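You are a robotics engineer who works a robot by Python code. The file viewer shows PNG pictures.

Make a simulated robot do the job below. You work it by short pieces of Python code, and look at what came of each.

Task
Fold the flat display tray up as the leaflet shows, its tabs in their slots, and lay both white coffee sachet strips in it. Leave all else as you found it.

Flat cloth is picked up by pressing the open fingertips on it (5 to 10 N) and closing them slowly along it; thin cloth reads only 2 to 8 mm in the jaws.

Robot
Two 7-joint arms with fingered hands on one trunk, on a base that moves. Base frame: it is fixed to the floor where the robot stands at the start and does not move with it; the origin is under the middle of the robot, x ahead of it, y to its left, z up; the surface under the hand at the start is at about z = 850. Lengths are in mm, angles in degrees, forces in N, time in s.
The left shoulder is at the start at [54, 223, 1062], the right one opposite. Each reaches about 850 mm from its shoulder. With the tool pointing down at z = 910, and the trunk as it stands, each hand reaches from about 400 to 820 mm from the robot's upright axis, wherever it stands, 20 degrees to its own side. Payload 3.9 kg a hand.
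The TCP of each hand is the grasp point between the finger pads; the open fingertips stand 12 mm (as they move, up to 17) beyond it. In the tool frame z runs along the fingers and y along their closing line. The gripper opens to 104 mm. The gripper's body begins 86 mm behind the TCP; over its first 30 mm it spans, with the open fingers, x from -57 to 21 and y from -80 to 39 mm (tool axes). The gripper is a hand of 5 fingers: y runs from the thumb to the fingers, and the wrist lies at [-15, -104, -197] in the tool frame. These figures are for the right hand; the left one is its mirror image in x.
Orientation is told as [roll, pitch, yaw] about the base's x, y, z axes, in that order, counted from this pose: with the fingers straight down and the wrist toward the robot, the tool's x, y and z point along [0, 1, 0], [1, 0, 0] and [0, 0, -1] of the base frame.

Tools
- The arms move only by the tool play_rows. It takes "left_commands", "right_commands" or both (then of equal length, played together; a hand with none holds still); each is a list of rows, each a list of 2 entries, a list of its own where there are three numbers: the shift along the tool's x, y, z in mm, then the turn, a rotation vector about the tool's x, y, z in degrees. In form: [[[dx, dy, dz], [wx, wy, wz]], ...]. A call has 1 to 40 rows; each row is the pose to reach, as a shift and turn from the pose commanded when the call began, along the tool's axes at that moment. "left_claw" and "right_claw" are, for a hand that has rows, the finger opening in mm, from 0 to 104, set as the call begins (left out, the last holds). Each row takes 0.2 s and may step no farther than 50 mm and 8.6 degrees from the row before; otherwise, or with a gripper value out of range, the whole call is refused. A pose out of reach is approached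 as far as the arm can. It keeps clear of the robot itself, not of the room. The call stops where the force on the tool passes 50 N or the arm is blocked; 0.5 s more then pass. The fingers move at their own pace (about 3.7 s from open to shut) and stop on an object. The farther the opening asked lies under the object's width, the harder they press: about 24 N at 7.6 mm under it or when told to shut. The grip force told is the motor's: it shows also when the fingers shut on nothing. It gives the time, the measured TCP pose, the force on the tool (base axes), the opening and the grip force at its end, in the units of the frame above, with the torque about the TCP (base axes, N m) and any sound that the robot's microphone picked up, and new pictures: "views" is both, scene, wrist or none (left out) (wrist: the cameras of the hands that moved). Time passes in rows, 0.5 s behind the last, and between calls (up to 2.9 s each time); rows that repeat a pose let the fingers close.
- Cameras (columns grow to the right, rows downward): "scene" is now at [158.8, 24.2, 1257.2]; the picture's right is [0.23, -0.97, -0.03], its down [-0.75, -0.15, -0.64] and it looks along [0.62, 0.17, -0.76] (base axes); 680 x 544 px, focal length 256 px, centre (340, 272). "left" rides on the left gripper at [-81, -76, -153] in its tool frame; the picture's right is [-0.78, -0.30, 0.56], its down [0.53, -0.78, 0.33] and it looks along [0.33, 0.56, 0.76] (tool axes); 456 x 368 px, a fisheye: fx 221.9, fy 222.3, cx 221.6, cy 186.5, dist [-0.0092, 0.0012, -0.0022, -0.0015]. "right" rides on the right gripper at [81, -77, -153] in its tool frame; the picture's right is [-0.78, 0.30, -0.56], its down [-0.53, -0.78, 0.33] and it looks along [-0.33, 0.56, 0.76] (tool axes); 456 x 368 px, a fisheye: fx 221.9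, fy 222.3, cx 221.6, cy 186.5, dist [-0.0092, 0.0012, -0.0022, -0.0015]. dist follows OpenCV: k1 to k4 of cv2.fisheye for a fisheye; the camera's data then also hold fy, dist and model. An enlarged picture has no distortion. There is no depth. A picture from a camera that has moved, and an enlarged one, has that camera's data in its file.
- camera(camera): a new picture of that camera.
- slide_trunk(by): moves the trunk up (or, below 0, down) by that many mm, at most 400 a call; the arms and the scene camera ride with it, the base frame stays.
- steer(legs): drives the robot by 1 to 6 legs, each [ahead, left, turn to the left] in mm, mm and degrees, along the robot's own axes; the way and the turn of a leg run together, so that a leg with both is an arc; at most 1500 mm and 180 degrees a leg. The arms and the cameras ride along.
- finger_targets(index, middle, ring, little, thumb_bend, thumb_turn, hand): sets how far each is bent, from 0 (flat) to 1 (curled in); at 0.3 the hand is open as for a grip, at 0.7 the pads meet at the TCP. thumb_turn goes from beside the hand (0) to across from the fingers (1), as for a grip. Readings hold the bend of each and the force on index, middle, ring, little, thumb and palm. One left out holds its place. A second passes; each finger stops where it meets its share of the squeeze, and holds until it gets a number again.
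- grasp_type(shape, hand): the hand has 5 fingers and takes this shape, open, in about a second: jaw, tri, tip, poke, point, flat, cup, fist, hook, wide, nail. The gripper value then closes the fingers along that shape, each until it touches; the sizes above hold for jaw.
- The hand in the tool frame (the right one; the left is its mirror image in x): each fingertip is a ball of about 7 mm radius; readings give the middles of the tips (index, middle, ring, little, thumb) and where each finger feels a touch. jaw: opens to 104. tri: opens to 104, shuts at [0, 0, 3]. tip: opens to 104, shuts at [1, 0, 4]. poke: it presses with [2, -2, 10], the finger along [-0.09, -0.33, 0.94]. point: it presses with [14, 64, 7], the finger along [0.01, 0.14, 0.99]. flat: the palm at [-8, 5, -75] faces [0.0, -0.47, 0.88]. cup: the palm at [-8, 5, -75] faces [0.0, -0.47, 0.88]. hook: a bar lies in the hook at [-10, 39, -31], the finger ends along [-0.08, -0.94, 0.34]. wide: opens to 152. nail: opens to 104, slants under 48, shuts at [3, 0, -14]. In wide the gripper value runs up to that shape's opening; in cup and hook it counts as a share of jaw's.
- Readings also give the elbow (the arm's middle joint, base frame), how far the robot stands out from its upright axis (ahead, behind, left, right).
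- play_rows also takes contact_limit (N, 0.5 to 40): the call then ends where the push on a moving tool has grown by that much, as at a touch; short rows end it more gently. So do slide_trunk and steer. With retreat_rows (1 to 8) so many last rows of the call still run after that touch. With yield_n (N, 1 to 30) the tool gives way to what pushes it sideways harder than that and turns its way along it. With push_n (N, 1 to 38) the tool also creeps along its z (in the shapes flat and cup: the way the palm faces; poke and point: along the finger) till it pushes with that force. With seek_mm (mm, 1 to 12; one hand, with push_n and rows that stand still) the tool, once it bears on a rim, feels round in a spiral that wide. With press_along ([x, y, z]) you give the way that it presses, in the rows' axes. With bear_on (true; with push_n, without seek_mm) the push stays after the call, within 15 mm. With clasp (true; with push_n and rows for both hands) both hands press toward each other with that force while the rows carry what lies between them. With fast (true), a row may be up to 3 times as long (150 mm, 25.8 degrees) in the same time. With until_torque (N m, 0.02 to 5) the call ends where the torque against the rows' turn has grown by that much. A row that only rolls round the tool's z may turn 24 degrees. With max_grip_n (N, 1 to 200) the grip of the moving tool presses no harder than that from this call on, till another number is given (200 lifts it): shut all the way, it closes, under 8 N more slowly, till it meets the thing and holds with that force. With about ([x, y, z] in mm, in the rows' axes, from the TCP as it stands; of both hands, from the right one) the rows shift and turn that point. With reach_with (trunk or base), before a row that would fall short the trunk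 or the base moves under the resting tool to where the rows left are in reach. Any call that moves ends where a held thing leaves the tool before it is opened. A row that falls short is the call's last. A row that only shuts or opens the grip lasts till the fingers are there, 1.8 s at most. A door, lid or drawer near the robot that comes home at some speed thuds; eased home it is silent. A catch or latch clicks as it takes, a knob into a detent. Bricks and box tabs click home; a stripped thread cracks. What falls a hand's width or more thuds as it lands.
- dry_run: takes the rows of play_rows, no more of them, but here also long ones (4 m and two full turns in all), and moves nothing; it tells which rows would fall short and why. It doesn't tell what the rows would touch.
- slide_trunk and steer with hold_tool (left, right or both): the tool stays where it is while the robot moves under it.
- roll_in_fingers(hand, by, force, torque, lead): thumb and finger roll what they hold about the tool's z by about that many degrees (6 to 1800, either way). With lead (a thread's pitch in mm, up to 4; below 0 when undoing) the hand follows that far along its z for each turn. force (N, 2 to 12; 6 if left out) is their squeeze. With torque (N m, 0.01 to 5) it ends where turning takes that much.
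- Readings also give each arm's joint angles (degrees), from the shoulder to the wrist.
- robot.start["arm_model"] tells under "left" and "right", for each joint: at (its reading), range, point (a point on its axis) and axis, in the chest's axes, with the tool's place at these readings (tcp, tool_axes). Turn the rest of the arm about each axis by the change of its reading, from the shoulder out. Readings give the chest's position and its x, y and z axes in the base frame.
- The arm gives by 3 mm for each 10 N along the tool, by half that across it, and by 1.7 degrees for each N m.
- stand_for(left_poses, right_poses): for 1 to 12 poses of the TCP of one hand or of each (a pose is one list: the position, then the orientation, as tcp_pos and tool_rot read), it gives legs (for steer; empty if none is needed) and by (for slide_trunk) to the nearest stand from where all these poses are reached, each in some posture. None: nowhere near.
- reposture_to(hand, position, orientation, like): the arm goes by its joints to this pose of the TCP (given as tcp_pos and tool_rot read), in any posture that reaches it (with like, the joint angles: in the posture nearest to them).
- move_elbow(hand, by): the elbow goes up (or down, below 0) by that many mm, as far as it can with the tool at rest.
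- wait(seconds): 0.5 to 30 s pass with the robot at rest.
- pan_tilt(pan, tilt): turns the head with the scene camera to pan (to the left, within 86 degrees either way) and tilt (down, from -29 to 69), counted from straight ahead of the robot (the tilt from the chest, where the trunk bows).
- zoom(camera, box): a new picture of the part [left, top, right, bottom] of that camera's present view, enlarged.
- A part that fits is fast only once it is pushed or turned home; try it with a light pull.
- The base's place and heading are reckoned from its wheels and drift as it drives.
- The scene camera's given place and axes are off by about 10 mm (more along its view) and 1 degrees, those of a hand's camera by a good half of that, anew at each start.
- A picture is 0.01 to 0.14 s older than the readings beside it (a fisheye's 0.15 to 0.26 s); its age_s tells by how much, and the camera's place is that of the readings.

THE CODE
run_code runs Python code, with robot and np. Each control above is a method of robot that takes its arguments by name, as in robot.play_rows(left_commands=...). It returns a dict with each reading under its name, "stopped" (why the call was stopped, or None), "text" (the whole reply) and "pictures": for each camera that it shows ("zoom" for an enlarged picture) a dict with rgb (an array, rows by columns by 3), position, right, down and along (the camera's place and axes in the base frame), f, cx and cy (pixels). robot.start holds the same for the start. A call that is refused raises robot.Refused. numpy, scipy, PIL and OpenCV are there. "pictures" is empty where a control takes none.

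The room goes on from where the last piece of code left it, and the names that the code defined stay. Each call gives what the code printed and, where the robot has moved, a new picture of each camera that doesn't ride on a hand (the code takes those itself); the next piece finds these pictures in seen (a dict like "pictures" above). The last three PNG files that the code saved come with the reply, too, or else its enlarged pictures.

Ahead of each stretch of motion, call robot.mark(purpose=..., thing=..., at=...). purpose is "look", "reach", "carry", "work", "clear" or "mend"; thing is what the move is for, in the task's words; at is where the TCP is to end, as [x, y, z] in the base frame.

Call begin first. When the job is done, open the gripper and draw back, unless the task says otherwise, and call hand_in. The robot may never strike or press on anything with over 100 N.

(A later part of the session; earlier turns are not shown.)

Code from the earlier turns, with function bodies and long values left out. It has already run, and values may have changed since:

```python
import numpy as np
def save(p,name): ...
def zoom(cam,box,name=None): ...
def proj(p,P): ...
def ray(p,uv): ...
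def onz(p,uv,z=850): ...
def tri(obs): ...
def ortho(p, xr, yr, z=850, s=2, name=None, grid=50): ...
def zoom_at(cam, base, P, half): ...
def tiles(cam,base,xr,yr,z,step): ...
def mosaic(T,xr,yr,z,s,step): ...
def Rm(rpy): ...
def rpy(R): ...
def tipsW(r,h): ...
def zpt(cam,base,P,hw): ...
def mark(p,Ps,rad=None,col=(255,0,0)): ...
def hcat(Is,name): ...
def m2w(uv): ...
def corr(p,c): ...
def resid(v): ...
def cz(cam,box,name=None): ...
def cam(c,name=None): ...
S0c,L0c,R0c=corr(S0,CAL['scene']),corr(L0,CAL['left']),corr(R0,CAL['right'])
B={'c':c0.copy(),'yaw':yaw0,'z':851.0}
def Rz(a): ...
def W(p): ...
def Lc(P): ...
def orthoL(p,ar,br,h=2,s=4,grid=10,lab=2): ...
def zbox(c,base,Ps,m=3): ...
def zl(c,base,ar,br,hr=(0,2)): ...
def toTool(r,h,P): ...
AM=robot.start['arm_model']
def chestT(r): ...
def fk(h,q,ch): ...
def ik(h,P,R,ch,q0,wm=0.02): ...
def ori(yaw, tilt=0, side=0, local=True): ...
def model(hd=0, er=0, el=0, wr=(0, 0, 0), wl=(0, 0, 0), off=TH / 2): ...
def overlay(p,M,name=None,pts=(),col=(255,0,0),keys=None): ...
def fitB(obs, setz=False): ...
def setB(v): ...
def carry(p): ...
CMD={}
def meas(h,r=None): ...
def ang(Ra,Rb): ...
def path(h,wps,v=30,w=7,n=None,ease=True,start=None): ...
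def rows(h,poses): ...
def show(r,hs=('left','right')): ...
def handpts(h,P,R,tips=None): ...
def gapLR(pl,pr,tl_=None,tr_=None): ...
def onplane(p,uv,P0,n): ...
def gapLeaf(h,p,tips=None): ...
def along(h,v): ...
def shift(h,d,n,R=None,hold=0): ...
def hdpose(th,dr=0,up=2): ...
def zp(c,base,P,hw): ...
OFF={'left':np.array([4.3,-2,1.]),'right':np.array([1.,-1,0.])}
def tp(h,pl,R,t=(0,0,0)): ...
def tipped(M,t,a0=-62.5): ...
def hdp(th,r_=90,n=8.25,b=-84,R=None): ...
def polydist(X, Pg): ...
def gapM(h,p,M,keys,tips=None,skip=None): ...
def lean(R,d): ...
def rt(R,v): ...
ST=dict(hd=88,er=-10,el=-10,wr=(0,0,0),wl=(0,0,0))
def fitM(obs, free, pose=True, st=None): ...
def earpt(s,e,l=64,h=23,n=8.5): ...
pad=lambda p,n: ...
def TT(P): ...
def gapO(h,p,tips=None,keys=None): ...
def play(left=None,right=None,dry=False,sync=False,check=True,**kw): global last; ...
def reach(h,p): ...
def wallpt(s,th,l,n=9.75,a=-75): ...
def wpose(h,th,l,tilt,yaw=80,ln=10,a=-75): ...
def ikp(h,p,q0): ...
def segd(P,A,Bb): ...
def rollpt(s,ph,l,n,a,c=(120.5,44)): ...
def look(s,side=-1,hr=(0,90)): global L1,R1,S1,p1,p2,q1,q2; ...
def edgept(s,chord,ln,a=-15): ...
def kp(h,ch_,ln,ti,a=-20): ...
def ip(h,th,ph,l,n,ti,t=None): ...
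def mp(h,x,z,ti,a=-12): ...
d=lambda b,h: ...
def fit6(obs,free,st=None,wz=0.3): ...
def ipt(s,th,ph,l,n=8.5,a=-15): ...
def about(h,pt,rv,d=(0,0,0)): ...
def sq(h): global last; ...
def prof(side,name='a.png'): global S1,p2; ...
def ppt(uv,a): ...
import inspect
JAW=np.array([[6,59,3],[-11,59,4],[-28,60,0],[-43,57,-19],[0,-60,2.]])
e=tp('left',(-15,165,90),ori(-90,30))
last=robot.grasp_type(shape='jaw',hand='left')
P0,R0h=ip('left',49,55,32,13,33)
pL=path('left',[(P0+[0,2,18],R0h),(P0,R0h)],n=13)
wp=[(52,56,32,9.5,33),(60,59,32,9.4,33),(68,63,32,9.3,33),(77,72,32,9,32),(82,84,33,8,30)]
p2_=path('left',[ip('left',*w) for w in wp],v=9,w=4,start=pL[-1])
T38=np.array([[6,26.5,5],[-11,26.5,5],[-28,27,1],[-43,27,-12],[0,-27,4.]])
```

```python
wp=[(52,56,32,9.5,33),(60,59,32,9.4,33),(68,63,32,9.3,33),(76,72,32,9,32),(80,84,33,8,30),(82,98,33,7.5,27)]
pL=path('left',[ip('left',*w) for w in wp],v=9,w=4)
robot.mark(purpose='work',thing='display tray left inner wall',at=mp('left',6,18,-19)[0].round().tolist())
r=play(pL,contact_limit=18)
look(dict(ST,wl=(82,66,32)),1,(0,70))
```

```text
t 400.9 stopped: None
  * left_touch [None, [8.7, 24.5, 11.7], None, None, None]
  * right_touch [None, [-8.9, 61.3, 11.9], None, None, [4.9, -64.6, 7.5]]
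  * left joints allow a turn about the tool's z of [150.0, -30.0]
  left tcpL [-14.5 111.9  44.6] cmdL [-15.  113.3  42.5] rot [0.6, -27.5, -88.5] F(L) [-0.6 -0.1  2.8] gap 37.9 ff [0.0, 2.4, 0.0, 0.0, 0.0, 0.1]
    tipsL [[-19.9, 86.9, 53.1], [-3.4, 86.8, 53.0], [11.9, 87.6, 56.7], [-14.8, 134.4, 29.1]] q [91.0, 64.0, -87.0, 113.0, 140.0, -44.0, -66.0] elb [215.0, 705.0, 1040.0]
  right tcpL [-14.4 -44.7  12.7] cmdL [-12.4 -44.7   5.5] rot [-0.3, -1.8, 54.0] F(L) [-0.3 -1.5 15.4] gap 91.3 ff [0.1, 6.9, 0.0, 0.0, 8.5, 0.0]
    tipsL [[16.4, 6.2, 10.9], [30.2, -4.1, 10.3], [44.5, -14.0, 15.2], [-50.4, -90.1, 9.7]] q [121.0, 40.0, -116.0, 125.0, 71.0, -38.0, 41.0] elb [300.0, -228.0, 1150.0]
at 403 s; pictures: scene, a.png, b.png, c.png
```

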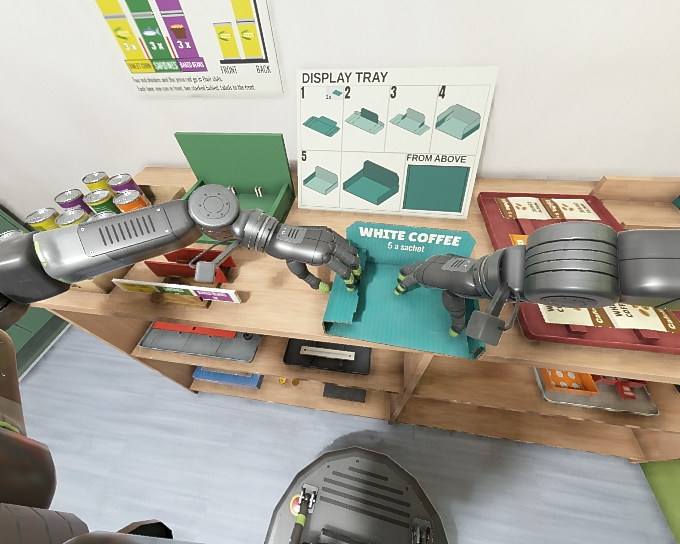

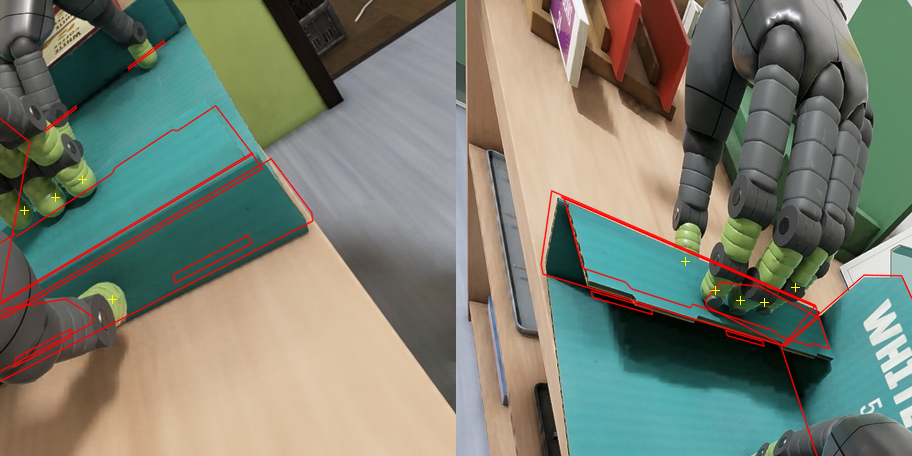

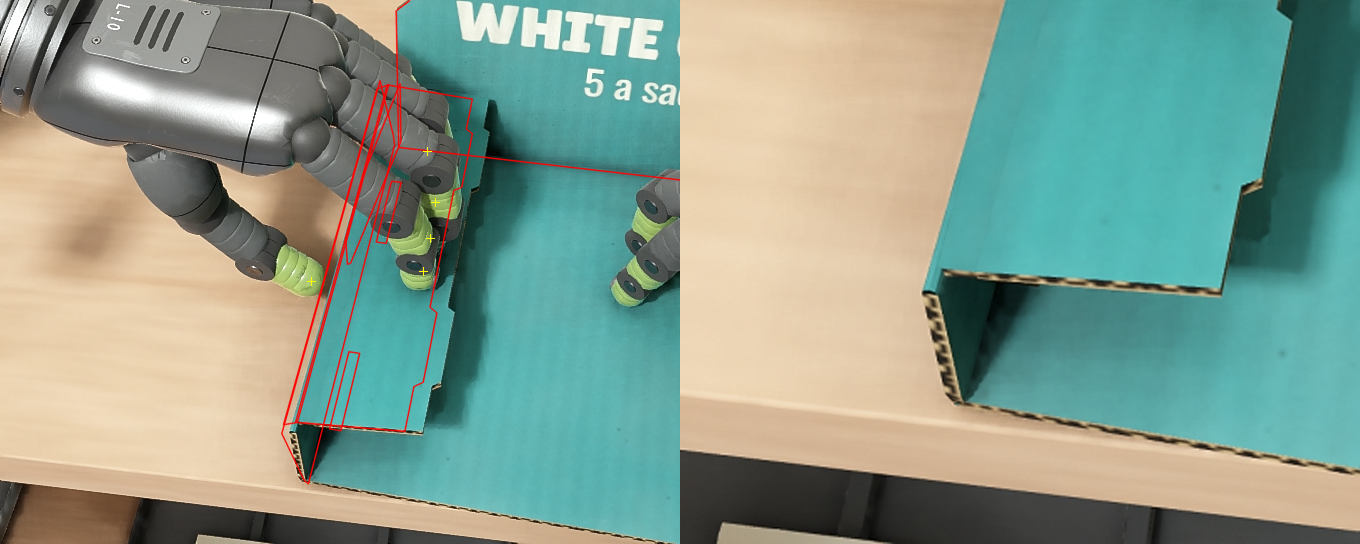

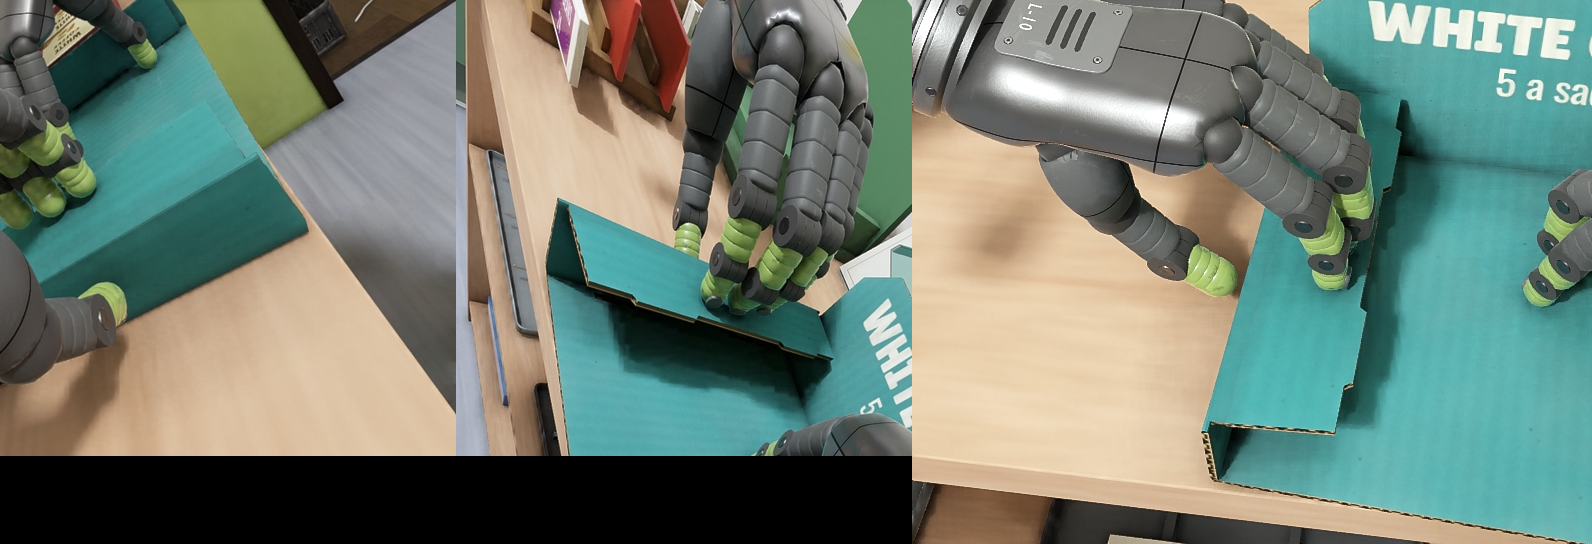

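```python
wp=[(86,113,32,6.5,19),(88,125,32.5,6.2,12),(88,136,33,6,5)]
pL=path('left',[ip('left',*w) for w in wp],v=7,w=4)
r=play(pL,contact_limit=18)
look(dict(ST,wl=(89,92,44)),1,(0,60))
```

```text
t 407.4 stopped: None
  * left_touch [[-5.9, 22.0, 7.6], [11.4, 24.7, 11.6], None, None, None]
  * right_touch [None, [-8.4, 61.5, 10.3], None, None, [5.1, -63.6, 7.9]]
  * left joints allow a turn about the tool's z of [160.0, -210.0]
  left tcpL [-13.4 113.5  26.3] cmdL [-15.  114.5  23.4] rot [0.7, -5.4, -88.4] F(L) [ 1.8 -0.7  3.5] gap 38.6 ff [1.2, 3.6, 0.0, 0.0, 0.0, 0.0]
    tipsL [[-18.8, 86.0, 24.5], [-2.5, 86.6, 24.0], [13.0, 86.4, 28.4], [-13.8, 140.2, 20.4]] q [106.0, 56.0, -98.0, 114.0, 118.0, -50.0, -40.0] elb [258.0, 679.0, 1086.0]
  right tcpL [-14.2 -44.6  12.5] cmdL [-12.4 -44.7   5.5] rot [-0.2, -1.6, 53.9] F(L) [-0.6 -2.5 14.5] gap 91.3 ff [0.0, 8.0, 0.1, 0.0, 6.5, 0.1]
    tipsL [[16.7, 6.2, 10.5], [30.5, -4.0, 9.9], [44.8, -14.0, 14.8], [-50.3, -89.9, 9.7]] q [121.0, 40.0, -116.0, 125.0, 72.0, -38.0, 41.0] elb [297.0, -227.0, 1150.0]
at 409 s; pictures: scene, a.png, b.png, c.png
```

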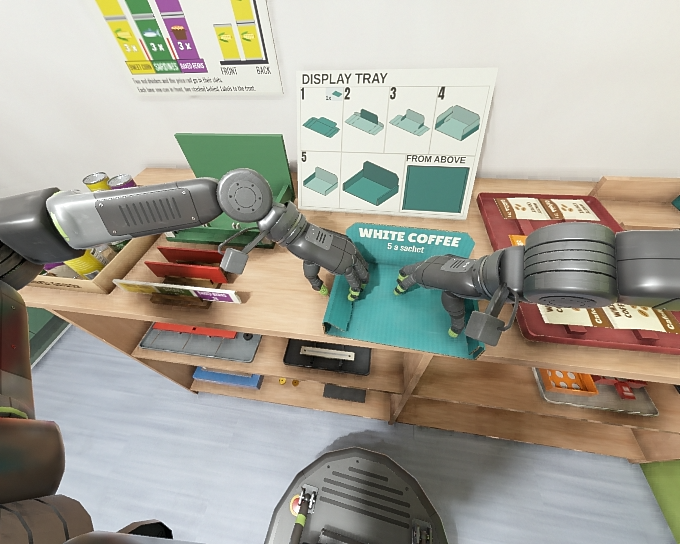

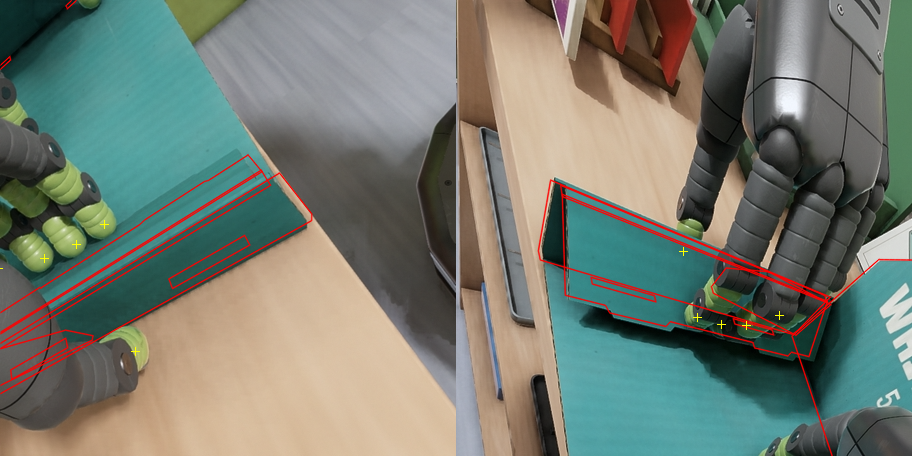

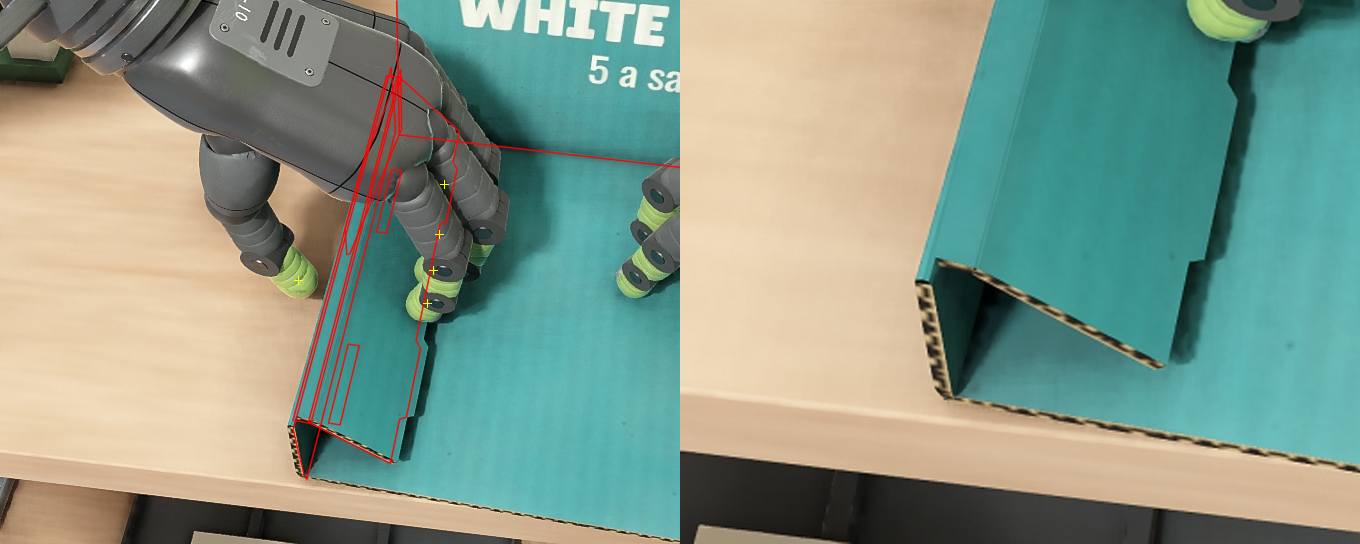

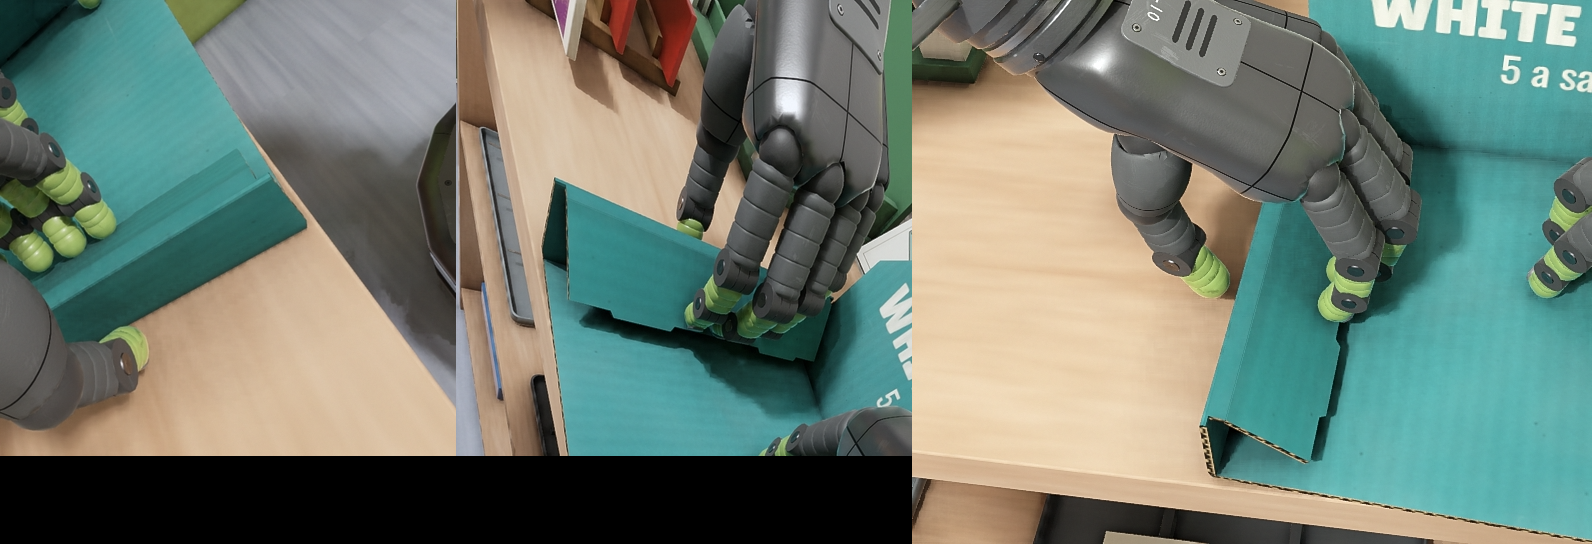

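```python
wp=[(89,146,33.5,5.7,-7),(89,156,34,5.5,-20)]
pL=path('left',[ip('left',*w) for w in wp],v=6,w=4)
r=play(pL,contact_limit=18)
prof(1,'b.png')
if not r['stopped']:
    r=sq('left')
prof(1)
```

```text
t 413.9 stopped: None
  * left_touch [[-6.3, 21.9, 7.8], [13.8, 24.4, 10.9], None, None, None]
  * right_touch [None, [-9.2, 61.9, 11.5], None, None, [5.6, -63.0, 7.8]]
  * left joints allow a turn about the tool's z of [160.0, -170.0]
  left tcpL [-14.8 116.9  27.5] cmdL [-15.  119.2  23.4] rot [0.6, 19.2, -88.2] F(L) [ 0.2 -5.6  4.7] gap 39.5 ff [0.5, 6.0, 0.0, 0.1, 0.1, 0.1]
    tipsL [[-20.8, 93.7, 14.9], [-3.5, 93.4, 14.9], [11.7, 91.5, 18.1], [-15.4, 143.6, 33.2]] q [117.0, 41.0, -105.0, 112.0, 107.0, -65.0, -22.0] elb [304.0, 619.0, 1139.0]
  right tcpL [-14.6 -44.6  12.7] cmdL [-12.4 -44.7   5.5] rot [-0.2, -1.9, 54.1] F(L) [-0.5 -0.1 14.4] gap 91.1 ff [0.0, 8.4, 0.0, 0.0, 6.5, 0.0]
    tipsL [[16.1, 6.3, 11.0], [29.9, -3.9, 10.4], [44.3, -13.8, 15.3], [-49.5, -89.2, 10.0]] q [121.0, 40.0, -116.0, 125.0, 72.0, -38.0, 41.0] elb [297.0, -227.0, 1150.0]
t 416.0 stopped: None
  * left_mean force [-1.19, -1.9, 3.24]
  * left_touch [[-7.1, 20.8, 8.1], [14.4, 21.6, 10.1], [35.4, 18.4, 4.7], None, [-2.1, -3.3, -0.9]]
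  * right_mean force [-0.59, -0.27, 14.02]
  * right_touch [None, [-9.1, 61.4, 12.5], None, None, [4.0, -64.3, 7.5]]
  left tcpL [-14.7 119.5  25. ] cmdL [-15.  119.2  23.4] rot [0.1, 19.4, -89.0] F(L) [0.1 3.2 3.1] gap 17.4 ff [4.7, 10.4, 7.9, 0.1, 19.1, 0.0]
    tipsL [[-21.9, 99.0, 11.8], [-2.7, 99.1, 12.4], [16.1, 100.3, 20.0], [-16.3, 127.3, 27.7]] q [116.0, 41.0, -105.0, 112.0, 108.0, -66.0, -23.0] elb [304.0, 618.0, 1137.0]
[[-7.1, 23.7, 5.6], [12.1, 23.3, 5.2], [30.9, 19.5, -1.5], [44.4, 27.5, -11.5], [-1.7, -8.3, 0.1]] 20.7 [0.56, 0.57, 0.61, 0.56, 0.63, 1.0] [-0.19, 0.14, -0.37]
at 417 s; pictures: scene, b.png, a.png
```

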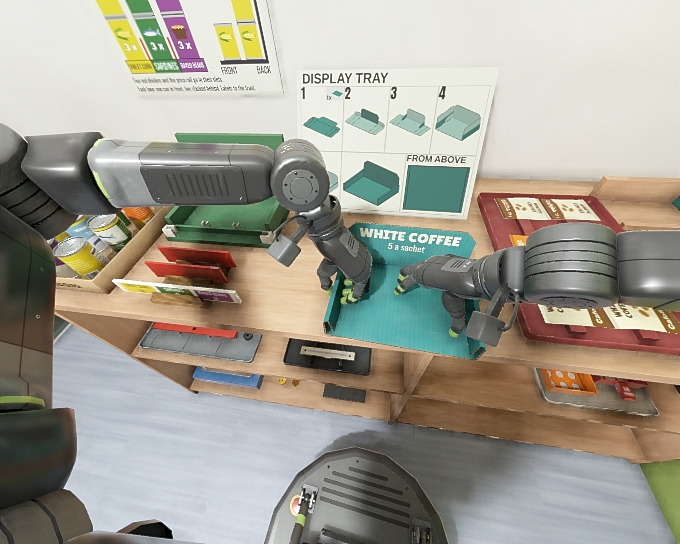

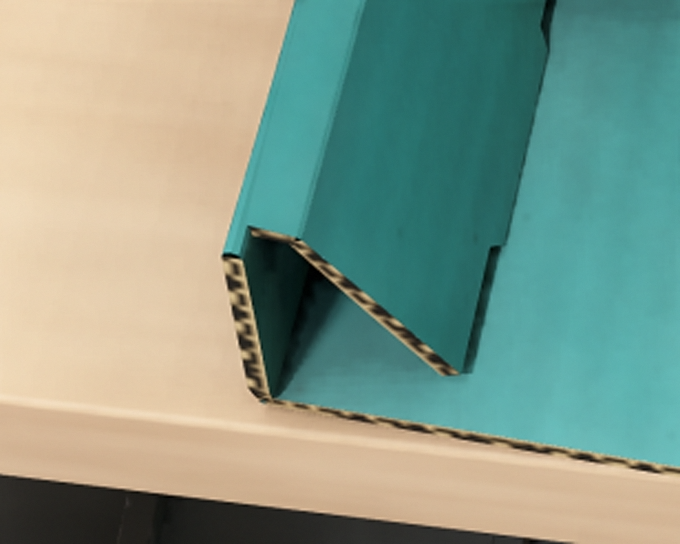

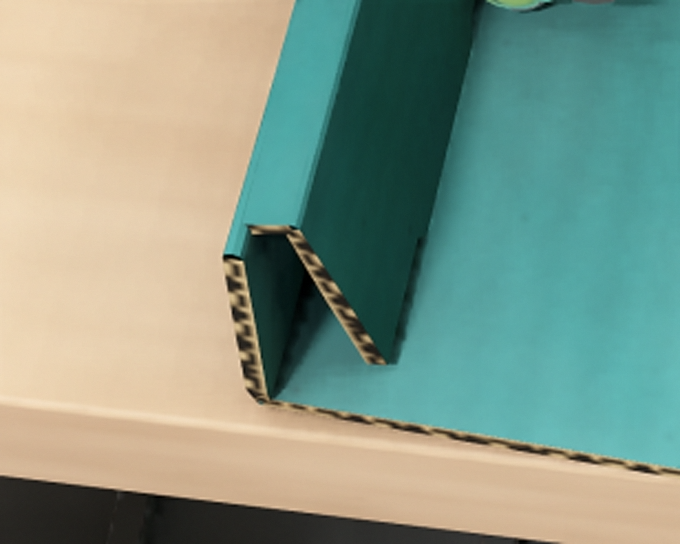

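```python
print(ppt((377,363),-83.8),ppt((294,232),-87),ppt((234,258),-91.2),ppt((266,401),-89.7))
prof(1)
R1=cam('right');overlay(zl('right',R1,(-100,100),(90,130),(0,45)),{},'b.png')
rr=robot.camera(camera='left');print([k for k in rr])
```

```text
[-83.8 107.9   7.5] [-87.  114.9  45.5] [-91.2 121.4  44.6] [-89.7 121.7   3.5]
['stopped', 'text', 'taken', 'pictures']
at 420 s; pictures: a.png, b.png
```

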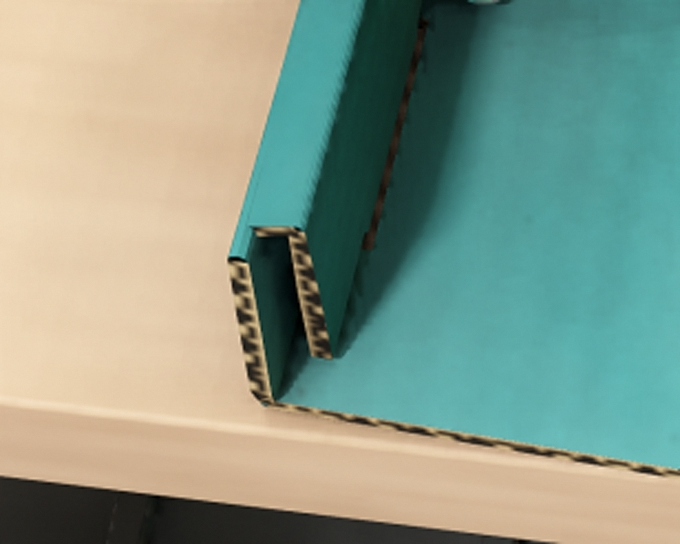

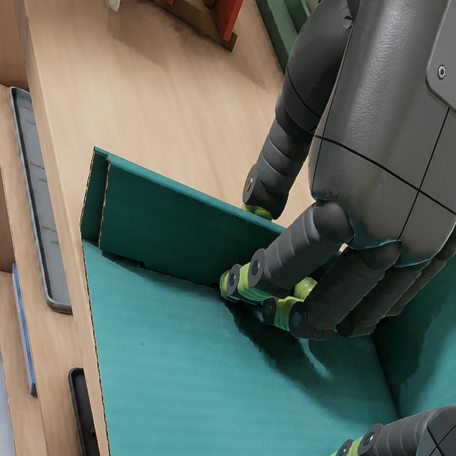

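```python
PL,RL=CMD['left']
park=(np.array([385,400,1010.]),ori(-50,0))
pL=[(PL,RL)]*2+path('left',[(PL+[0,0,25],ori(-90,-17)),(PL+[-3,5,65],ori(-85,-10)),park],v=20,w=6)
print(len(pL),reach('left',park),[gapO('left',p,T38) for p in pL[::3]])
robot.mark(purpose='clear',thing='display tray left side wall',at=park[0].tolist())
r=play(pL,left_claw=36)
ST['wl']=(90,95,82)
prof(1)
R1=cam('right');overlay(zl('right',R1,(-100,100),(90,130),(0,45)),{},'b.png')
S1=cam('scene');q=zl('scene',S1,(-100,100),(-135,135),(0,100));overlay(q,{},'c.png')
```

```text
16 317 [('table', 2), ('table', 14), ('table', 66), ('table', 106), ('rail', 110), ('rail', 104)]
t 424.6 stopped: None
  * right_touch [None, [-9.3, 61.9, 11.9], None, None, [4.3, -63.2, 7.7]]
  * left joints allow a turn about the tool's z of [180.0, -180.0]
  left tcpL [-47.  206.3 160.2] cmdL [-46.9 205.9 159.8] rot [0.1, -0.4, -48.1] F(L) [ 0.5 -0.6 -0.3] gap 35.5 ff [0.1, 0.1, 0.1, 0.0, 0.0, 0.1]
    tipsL [[-35.3, 183.8, 156.8], [-22.5, 195.3, 156.3], [-8.4, 204.8, 160.2], [-63.8, 226.3, 157.1]] q [134.0, 73.0, -98.0, 128.0, 108.0, -67.0, 10.0] elb [155.0, 725.0, 1128.0]
  right tcpL [-14.4 -45.6  12.3] cmdL [-12.4 -44.7   5.5] rot [-0.4, -1.8, 53.9] F(L) [-0.5 -2.2 14.3] gap 91.5 ff [0.0, 8.9, 0.0, 0.0, 5.9, 0.2]
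    tipsL [[16.4, 5.2, 10.5], [30.3, -5.0, 9.9], [44.5, -15.0, 14.9], [-50.5, -90.5, 9.7]] q [121.0, 40.0, -116.0, 125.0, 72.0, -38.0, 41.0] elb [297.0, -227.0, 1152.0]
at 426 s; pictures: scene, a.png, b.png, c.png
```

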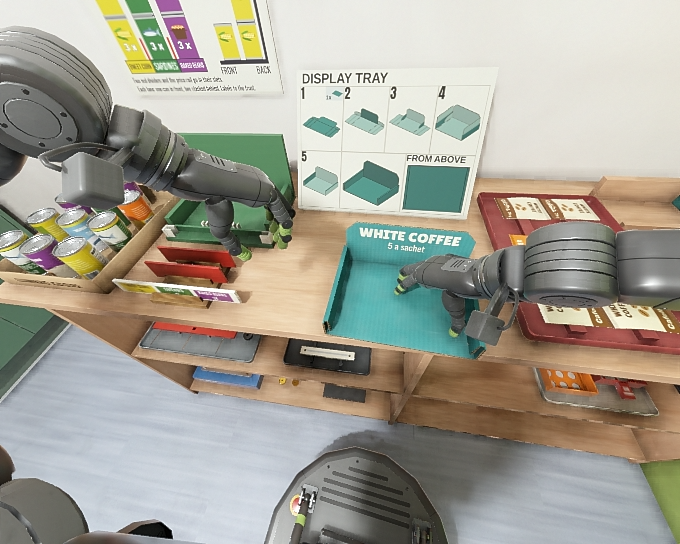

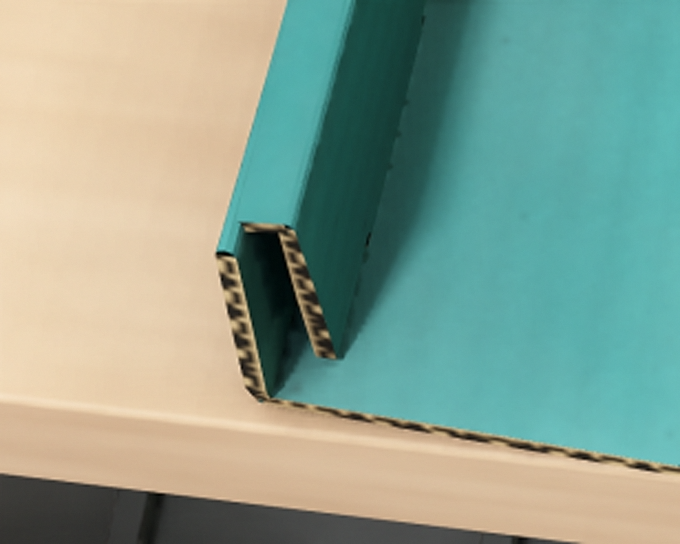

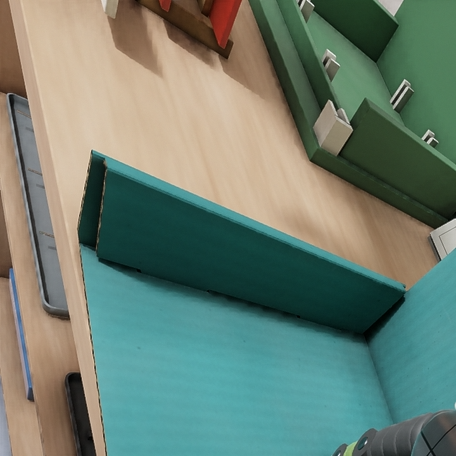

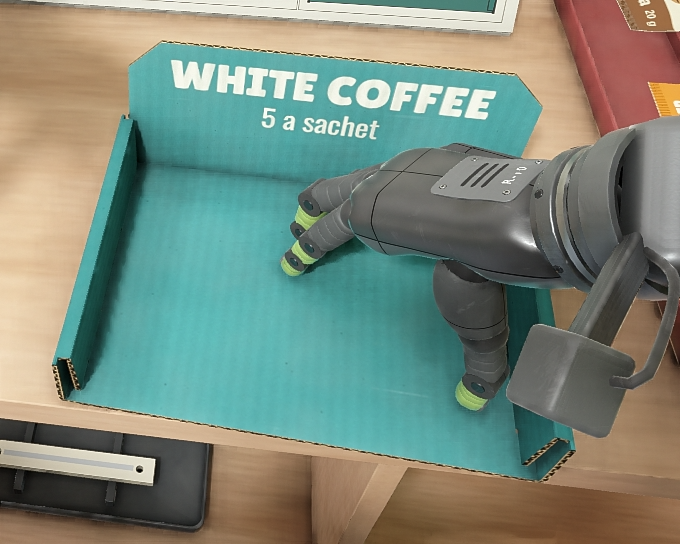

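```python
L1=cam('left','c.png')
qa=zbox('left',L1,[np.array([x,y,z]) for x in(410,830) for y in(-270,0) for z in(850,880)]);overlay(qa,{},'a.png')
qb=zbox('scene',S1,[np.array([x,y,z]) for x in(410,560) for y in(-270,-10) for z in(850,880)]);overlay(qb,{},'b.png')
print(S1['position'],L1['position'])
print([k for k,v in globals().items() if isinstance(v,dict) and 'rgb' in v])
```

```text
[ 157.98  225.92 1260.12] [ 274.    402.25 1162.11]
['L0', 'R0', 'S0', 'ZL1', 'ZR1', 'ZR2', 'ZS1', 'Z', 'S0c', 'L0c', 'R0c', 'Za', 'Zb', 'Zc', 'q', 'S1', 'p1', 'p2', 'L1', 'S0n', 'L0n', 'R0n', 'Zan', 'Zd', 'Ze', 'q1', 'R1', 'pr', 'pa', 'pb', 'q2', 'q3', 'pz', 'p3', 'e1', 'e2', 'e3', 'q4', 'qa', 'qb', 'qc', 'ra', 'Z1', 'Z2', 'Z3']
at 429 s; pictures: c.png, a.png, b.png
```

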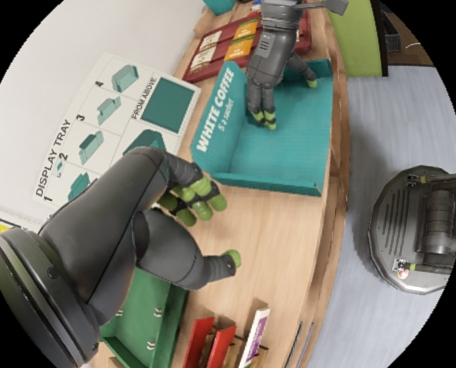

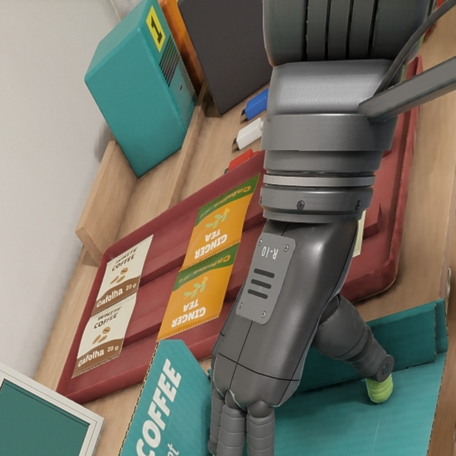

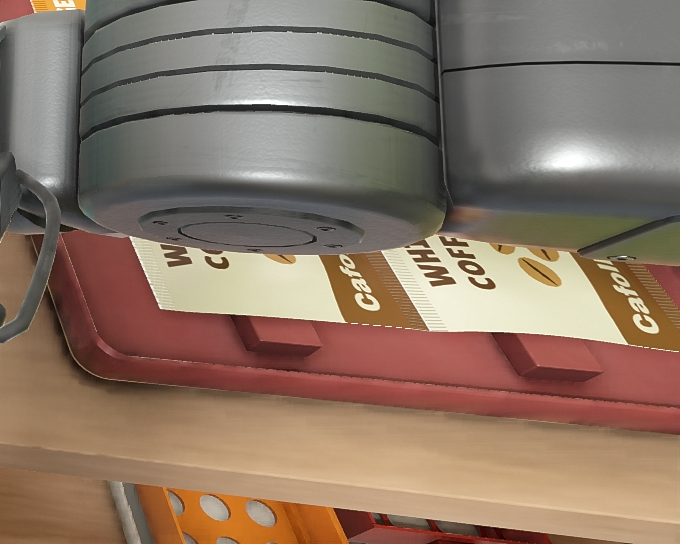

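```python
qc=zbox('scene',S1,[np.array([x,y,z]) for x in(690,830) for y in(-250,0) for z in(850,880)]);overlay(qc,{},'a.png')
ortho(S0c,(380,860),(-320,40),z=866,s=2,name='b.png')
for P in [(760,-120,868),(490,-145,868),(490,195,868),(430,195,868)]:
    print(P,robot.stand_for(right_poses=[list(P)+[0,0,4.5]])['text'])
print(robot.stand_for(right_poses=[list(P)+[0,0,4.5] for P in [(760,-120,868),(760,-120,980),(490,-145,868),(490,195,868),(430,195,868),(430,195,980)]])['text'])
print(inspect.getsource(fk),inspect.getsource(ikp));print(AM['right']['range'])
```

```text
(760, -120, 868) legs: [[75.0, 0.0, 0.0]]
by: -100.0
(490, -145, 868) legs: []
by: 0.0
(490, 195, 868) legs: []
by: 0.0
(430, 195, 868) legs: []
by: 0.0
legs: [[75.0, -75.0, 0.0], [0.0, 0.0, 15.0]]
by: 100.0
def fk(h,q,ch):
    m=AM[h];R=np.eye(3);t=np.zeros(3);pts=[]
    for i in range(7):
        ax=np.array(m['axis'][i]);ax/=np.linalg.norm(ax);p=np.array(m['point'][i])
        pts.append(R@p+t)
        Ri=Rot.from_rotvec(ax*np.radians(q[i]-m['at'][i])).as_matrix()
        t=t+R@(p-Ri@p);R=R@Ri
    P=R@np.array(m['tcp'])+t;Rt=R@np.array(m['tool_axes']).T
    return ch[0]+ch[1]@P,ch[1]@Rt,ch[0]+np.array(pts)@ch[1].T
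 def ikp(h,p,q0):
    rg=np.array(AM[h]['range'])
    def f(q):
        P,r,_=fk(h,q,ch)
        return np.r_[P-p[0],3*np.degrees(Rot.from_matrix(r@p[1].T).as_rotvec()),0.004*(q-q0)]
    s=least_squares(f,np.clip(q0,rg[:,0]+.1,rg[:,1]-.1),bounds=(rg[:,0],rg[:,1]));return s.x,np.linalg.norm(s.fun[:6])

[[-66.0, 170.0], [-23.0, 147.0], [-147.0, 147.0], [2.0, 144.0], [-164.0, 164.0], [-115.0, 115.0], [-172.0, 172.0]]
at 433 s; pictures: scene, a.png, b.png
```

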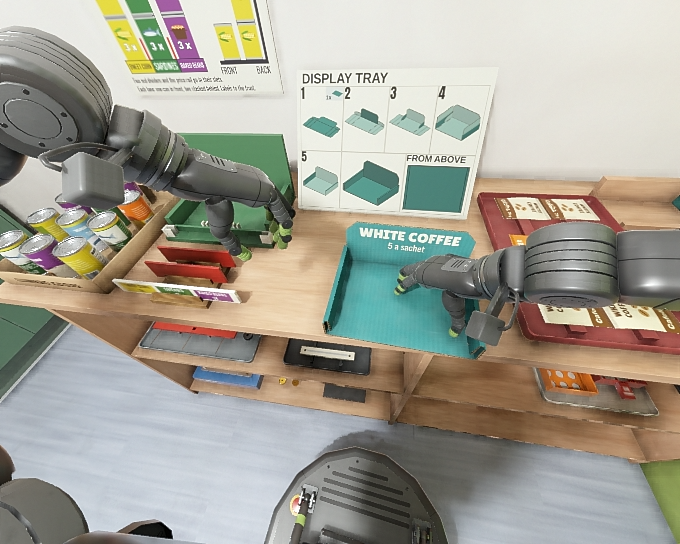

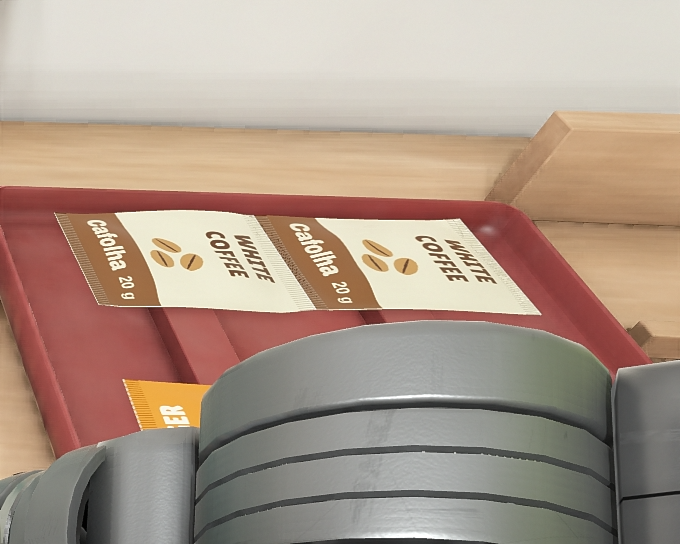

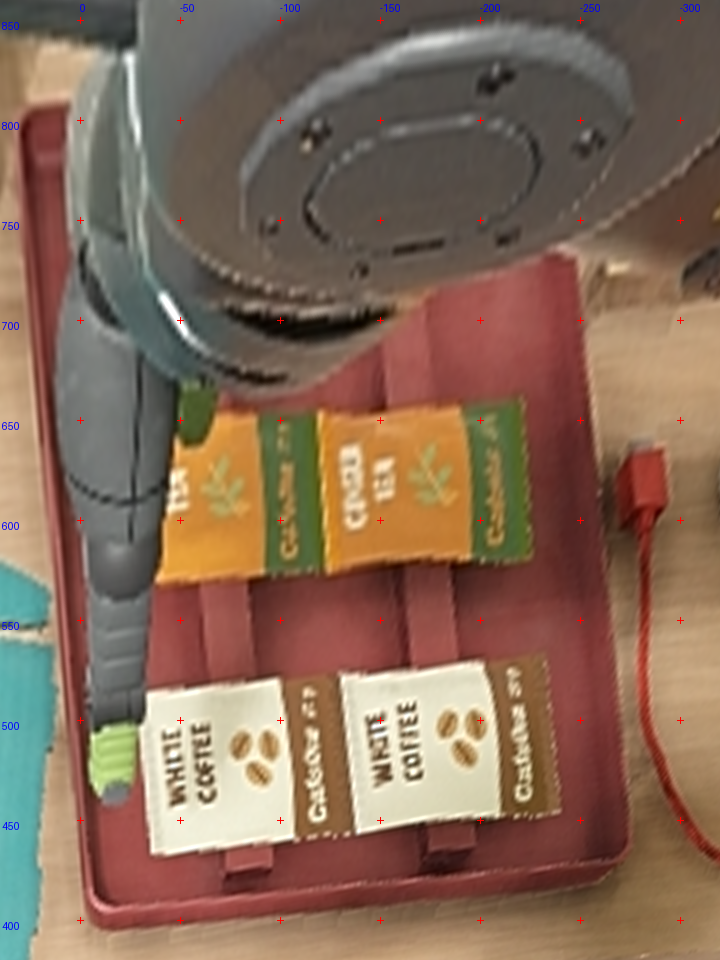

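```python
for uvs,uvl in [((55,213),(89,313)),((98,305),(121,354)),((459,219),(126,247)),((541,315),(154,234))]:
    print([onz(qc,uvs,z).round(1).tolist() for z in(866,872)])
qd=zbox('left',L1,[np.array([x,y,z]) for x in(690,830) for y in(-250,10) for z in(850,880)]);overlay(qd,{},'a.png')
ch=(np.array(last['chest position']),np.array(last['chest axes']).T)
q0=np.array(last['right_joint angles'])
print(fk('right',q0,ch)[0],meas('right')[0],fk('right',q0,ch)[2].round())
ch0=ch
for dx,dy in [(0,0),(0,-100),(0,-170),(30,-100),(50,0),(50,-100)]:
    ch=(ch0[0]+[dx,dy,0],ch0[1]);o=[]
    for P in [(745,-115,868),(745,-115,960),(482,-135,868),(490,195,868),(420,195,868)]:
        p=(np.array(P,float),ori(4.5,local=False));qq,e=ikp('right',p,q0);o.append((reach('right',p),round(e,1),qq.round().astype(int).tolist()))
    print(dx,dy);[print('   ',x) for x in o]
ch=ch0
print([onz(S1,(357,450),z).round() for z in (150,200,250,300)])
print(tri([(S1,(357,450)),(L1,(371,222))]))
```

```text
[[784.6, -9.7, 866.0], [775.1, -6.1, 872.0]]
[[704.7, -19.0, 866.0], [696.3, -15.3, 872.0]]
[[810.5, -213.1, 866.0], [800.6, -206.4, 872.0]]
[[730.6, -223.1, 866.0], [721.9, -216.3, 872.0]]
[421.87 148.58 863.64] [424.1 149.4 862.5] [[  52.   40. 1062.]
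 [  51.  -29. 1062.]
 [ 121.  -93. 1090.]
 [ 296. -228. 1152.]
 [ 333. -141. 1123.]
 [ 368.   51. 1058.]
 [ 389.   79. 1015.]]
0 0
    (601, np.float64(0.0), [104, 30, -104, 43, 95, -49, 9])
    (608, np.float64(0.0), [111, 28, -101, 38, 97, -59, 6])
    (352, np.float64(0.0), [126, 76, -120, 120, 68, -56, 47])
    (392, np.float64(0.0), [120, 17, -113, 111, 65, -68, 97])
    (333, np.float64(0.0), [122, 17, -111, 124, 64, -75, 109])
0 -100
    (591, np.float64(0.0), [106, 23, -108, 49, 90, -49, 25])
    (599, np.float64(0.0), [113, 21, -104, 44, 94, -58, 20])
    (329, np.float64(0.0), [125, 60, -120, 125, 61, -60, 69])
    (451, np.float64(0.0), [120, 0, -111, 96, 70, -69, 99])
    (402, np.float64(0.0), [123, -1, -109, 108, 70, -74, 111])
0 -170
    (594, np.float64(0.0), [106, 15, -109, 47, 88, -50, 33])
    (602, np.float64(0.0), [113, 14, -105, 43, 92, -59, 27])
    (331, np.float64(0.0), [123, 47, -117, 124, 60, -63, 82])
    (501, np.float64(0.0), [119, -12, -111, 82, 75, -69, 97])
    (457, np.float64(0.0), [123, -13, -109, 95, 75, -73, 109])
30 -100
    (561, np.float64(0.0), [110, 28, -113, 62, 87, -48, 35])
    (569, np.float64(0.0), [117, 28, -109, 59, 92, -57, 29])
    (299, np.float64(0.0), [125, 64, -120, 131, 59, -62, 72])
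    (429, np.float64(0.0), [121, 0, -111, 102, 70, -71, 104])
    (383, np.float64(0.0), [124, -3, -108, 113, 71, -76, 116])
50 0
    (552, np.float64(0.0), [111, 41, -112, 66, 90, -46, 24])
    (560, np.float64(0.0), [118, 40, -109, 62, 94, -56, 19])
    (306, np.float64(0.0), [125, 85, -116, 129, 65, -61, 47])
    (350, np.float64(0.0), [121, 17, -111, 120, 64, -73, 105])
    (295, np.float64(0.0), [123, 14, -109, 132, 64, -79, 118])
50 -100
    (541, np.float64(0.0), [112, 31, -115, 69, 84, -47, 40])
    (549, np.float64(0.0), [119, 31, -111, 66, 90, -56, 34])
    (280, np.float64(0.0), [125, 66, -119, 135, 58, -64, 73])
    (415, np.float64(0.0), [122, -1, -110, 105, 70, -73, 108])
    (371, np.float64(0.0), [125, -4, -108, 116, 71, -77, 119])
[array([256., 242., 150.]), array([251., 241., 200.]), array([247., 241., 250.]), array([243., 240., 300.])]
(array([249.27, 235.67, 314.74]), [np.float64(8.792973627968367), np.float64(8.792973627968374)])
at 435 s; pictures: a.png
```

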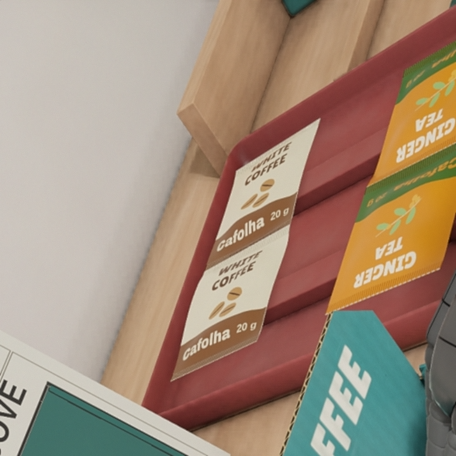

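```python
PR,RR=CMD['right'];Rb=Rz(B['yaw'])
e1=(PR+[0,0,2.5],RR);e2=(PR+[0,0,2.5]+Rb@[34,0,0],Rz(4)@RR)
pR=[e1]+path('right',[e2],n=9,start=e1)
so=(np.array([478,-122,945.]),ori(5,0,local=False))
pR2=path('right',[(e2[0]+[-2,0,40],e2[1]),(e2[0]+[-14,-25,92],ori(48,0,local=False)),(np.array([440,20,962.]),ori(28,0,local=False)),so],v=28,w=6,start=e2)
Bs=dict(B);B['c']=B['c']+(Rb@[28,0,0])[:2];B['yaw']=4.
M=model(**ST)
print(len(pR2),[gapM('right',p,M,['hd','w-1_0','w-1_2'],JAW) for p in pR2])
play(right=pR+pR2,dry=True)
robot.mark(purpose='carry',thing='display tray, fully onto the table',at=e2[0].round().tolist())
r=play(right=pR)
S1=cam('scene');q=zl('scene',S1,(-100,100),(-135,135),(0,100));overlay(q,M,'a.png')
```

```text
19 [14, 14, 15, 17, 31, 45, 50, 54, 56, 57, 64, 78, 97, 118, 141, 161, 175, 184, 187]
every row is in reach
right fingertips at the last pose, as now bent (base frame): [[534.0, -111.0, 942.0], [536.0, -128.0, 941.0], [538.0, -145.0, 945.0], [537.0, -160.0, 964.0], [418.0, -127.0, 944.0]]
t 439.5 stopped: None
  * right_touch [None, [-10.0, 63.1, 12.4], None, None, [3.5, -60.8, 8.0]]
  * right joints allow a turn about the tool's z of [150.0, -180.0]
  left tcpL [-65.8 210.5 160.6] cmdL [-65.9 209.  159.8] rot [0.1, -0.4, -48.1] F(L) [0.3 0.6 0.4] gap 35.5 ff [0.1, 0.0, 0.0, 0.0, 0.0, 0.0]
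    tipsL [[-55.1, 187.5, 157.2], [-41.7, 198.4, 156.7], [-27.3, 207.3, 160.6], [-81.7, 231.1, 157.5]] q [134.0, 73.0, -98.0, 128.0, 108.0, -67.0, 10.0] elb [153.0, 724.0, 1129.0]
  right tcpL [-11.8 -44.5  12. ] cmdL [ -8.4 -44.3   8. ] rot [0.1, -1.5, 57.6] F(L) [-1.4 -0.6  7.7] gap 90.0 ff [0.0, 4.9, 0.1, 0.0, 2.6, 0.0]
    tipsL [[17.9, 7.0, 10.0], [33.2, -2.8, 8.7], [46.5, -12.6, 14.0], [-46.0, -88.4, 8.7]] q [120.0, 38.0, -117.0, 117.0, 84.0, -35.0, 25.0] elb [305.0, -221.0, 1153.0]
at 440 s; pictures: scene, a.png
```

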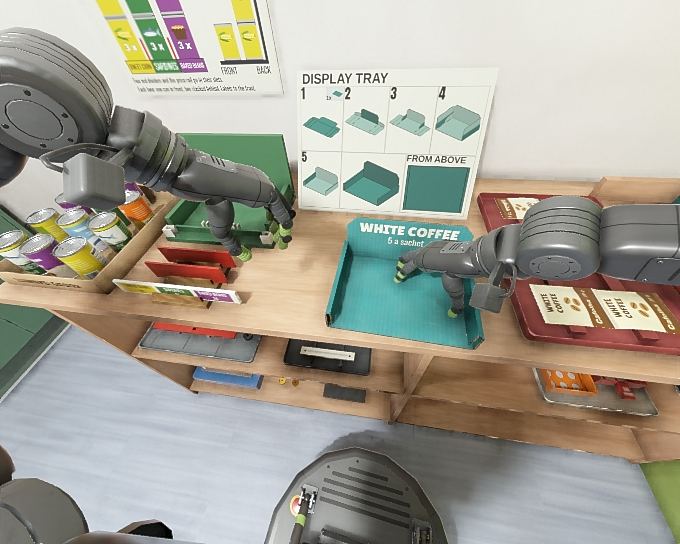

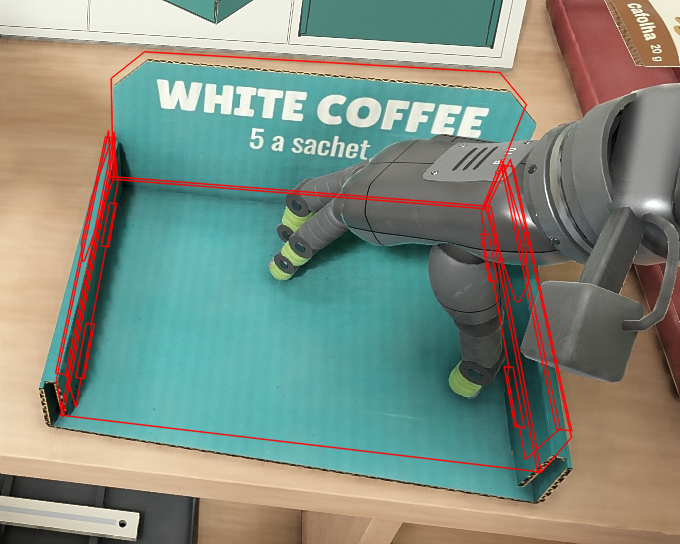

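```python
v=fitB([(q,(52,426),(-89.7,121.5,2.5)),(q,(537,501),(-89.7,-121.5,2.5))]);setB(v)
M=model(**ST);overlay(q,M,'c.png')
qn=zbox('scene',S1,[np.array([x,y,z]) for x in(415,545) for y in(-250,-15) for z in(855,875)]);overlay(qn,{},'a.png')
L1=cam('left');qnl=zbox('left',L1,[np.array([x,y,z]) for x in(415,545) for y in(-250,-15) for z in(855,875)]);overlay(qnl,{},'b.png')
```

```text
fit [454.   196.06   1.93 850.2 ] rms 0.2776625029960282
at 443 s; pictures: c.png, a.png, b.png
```

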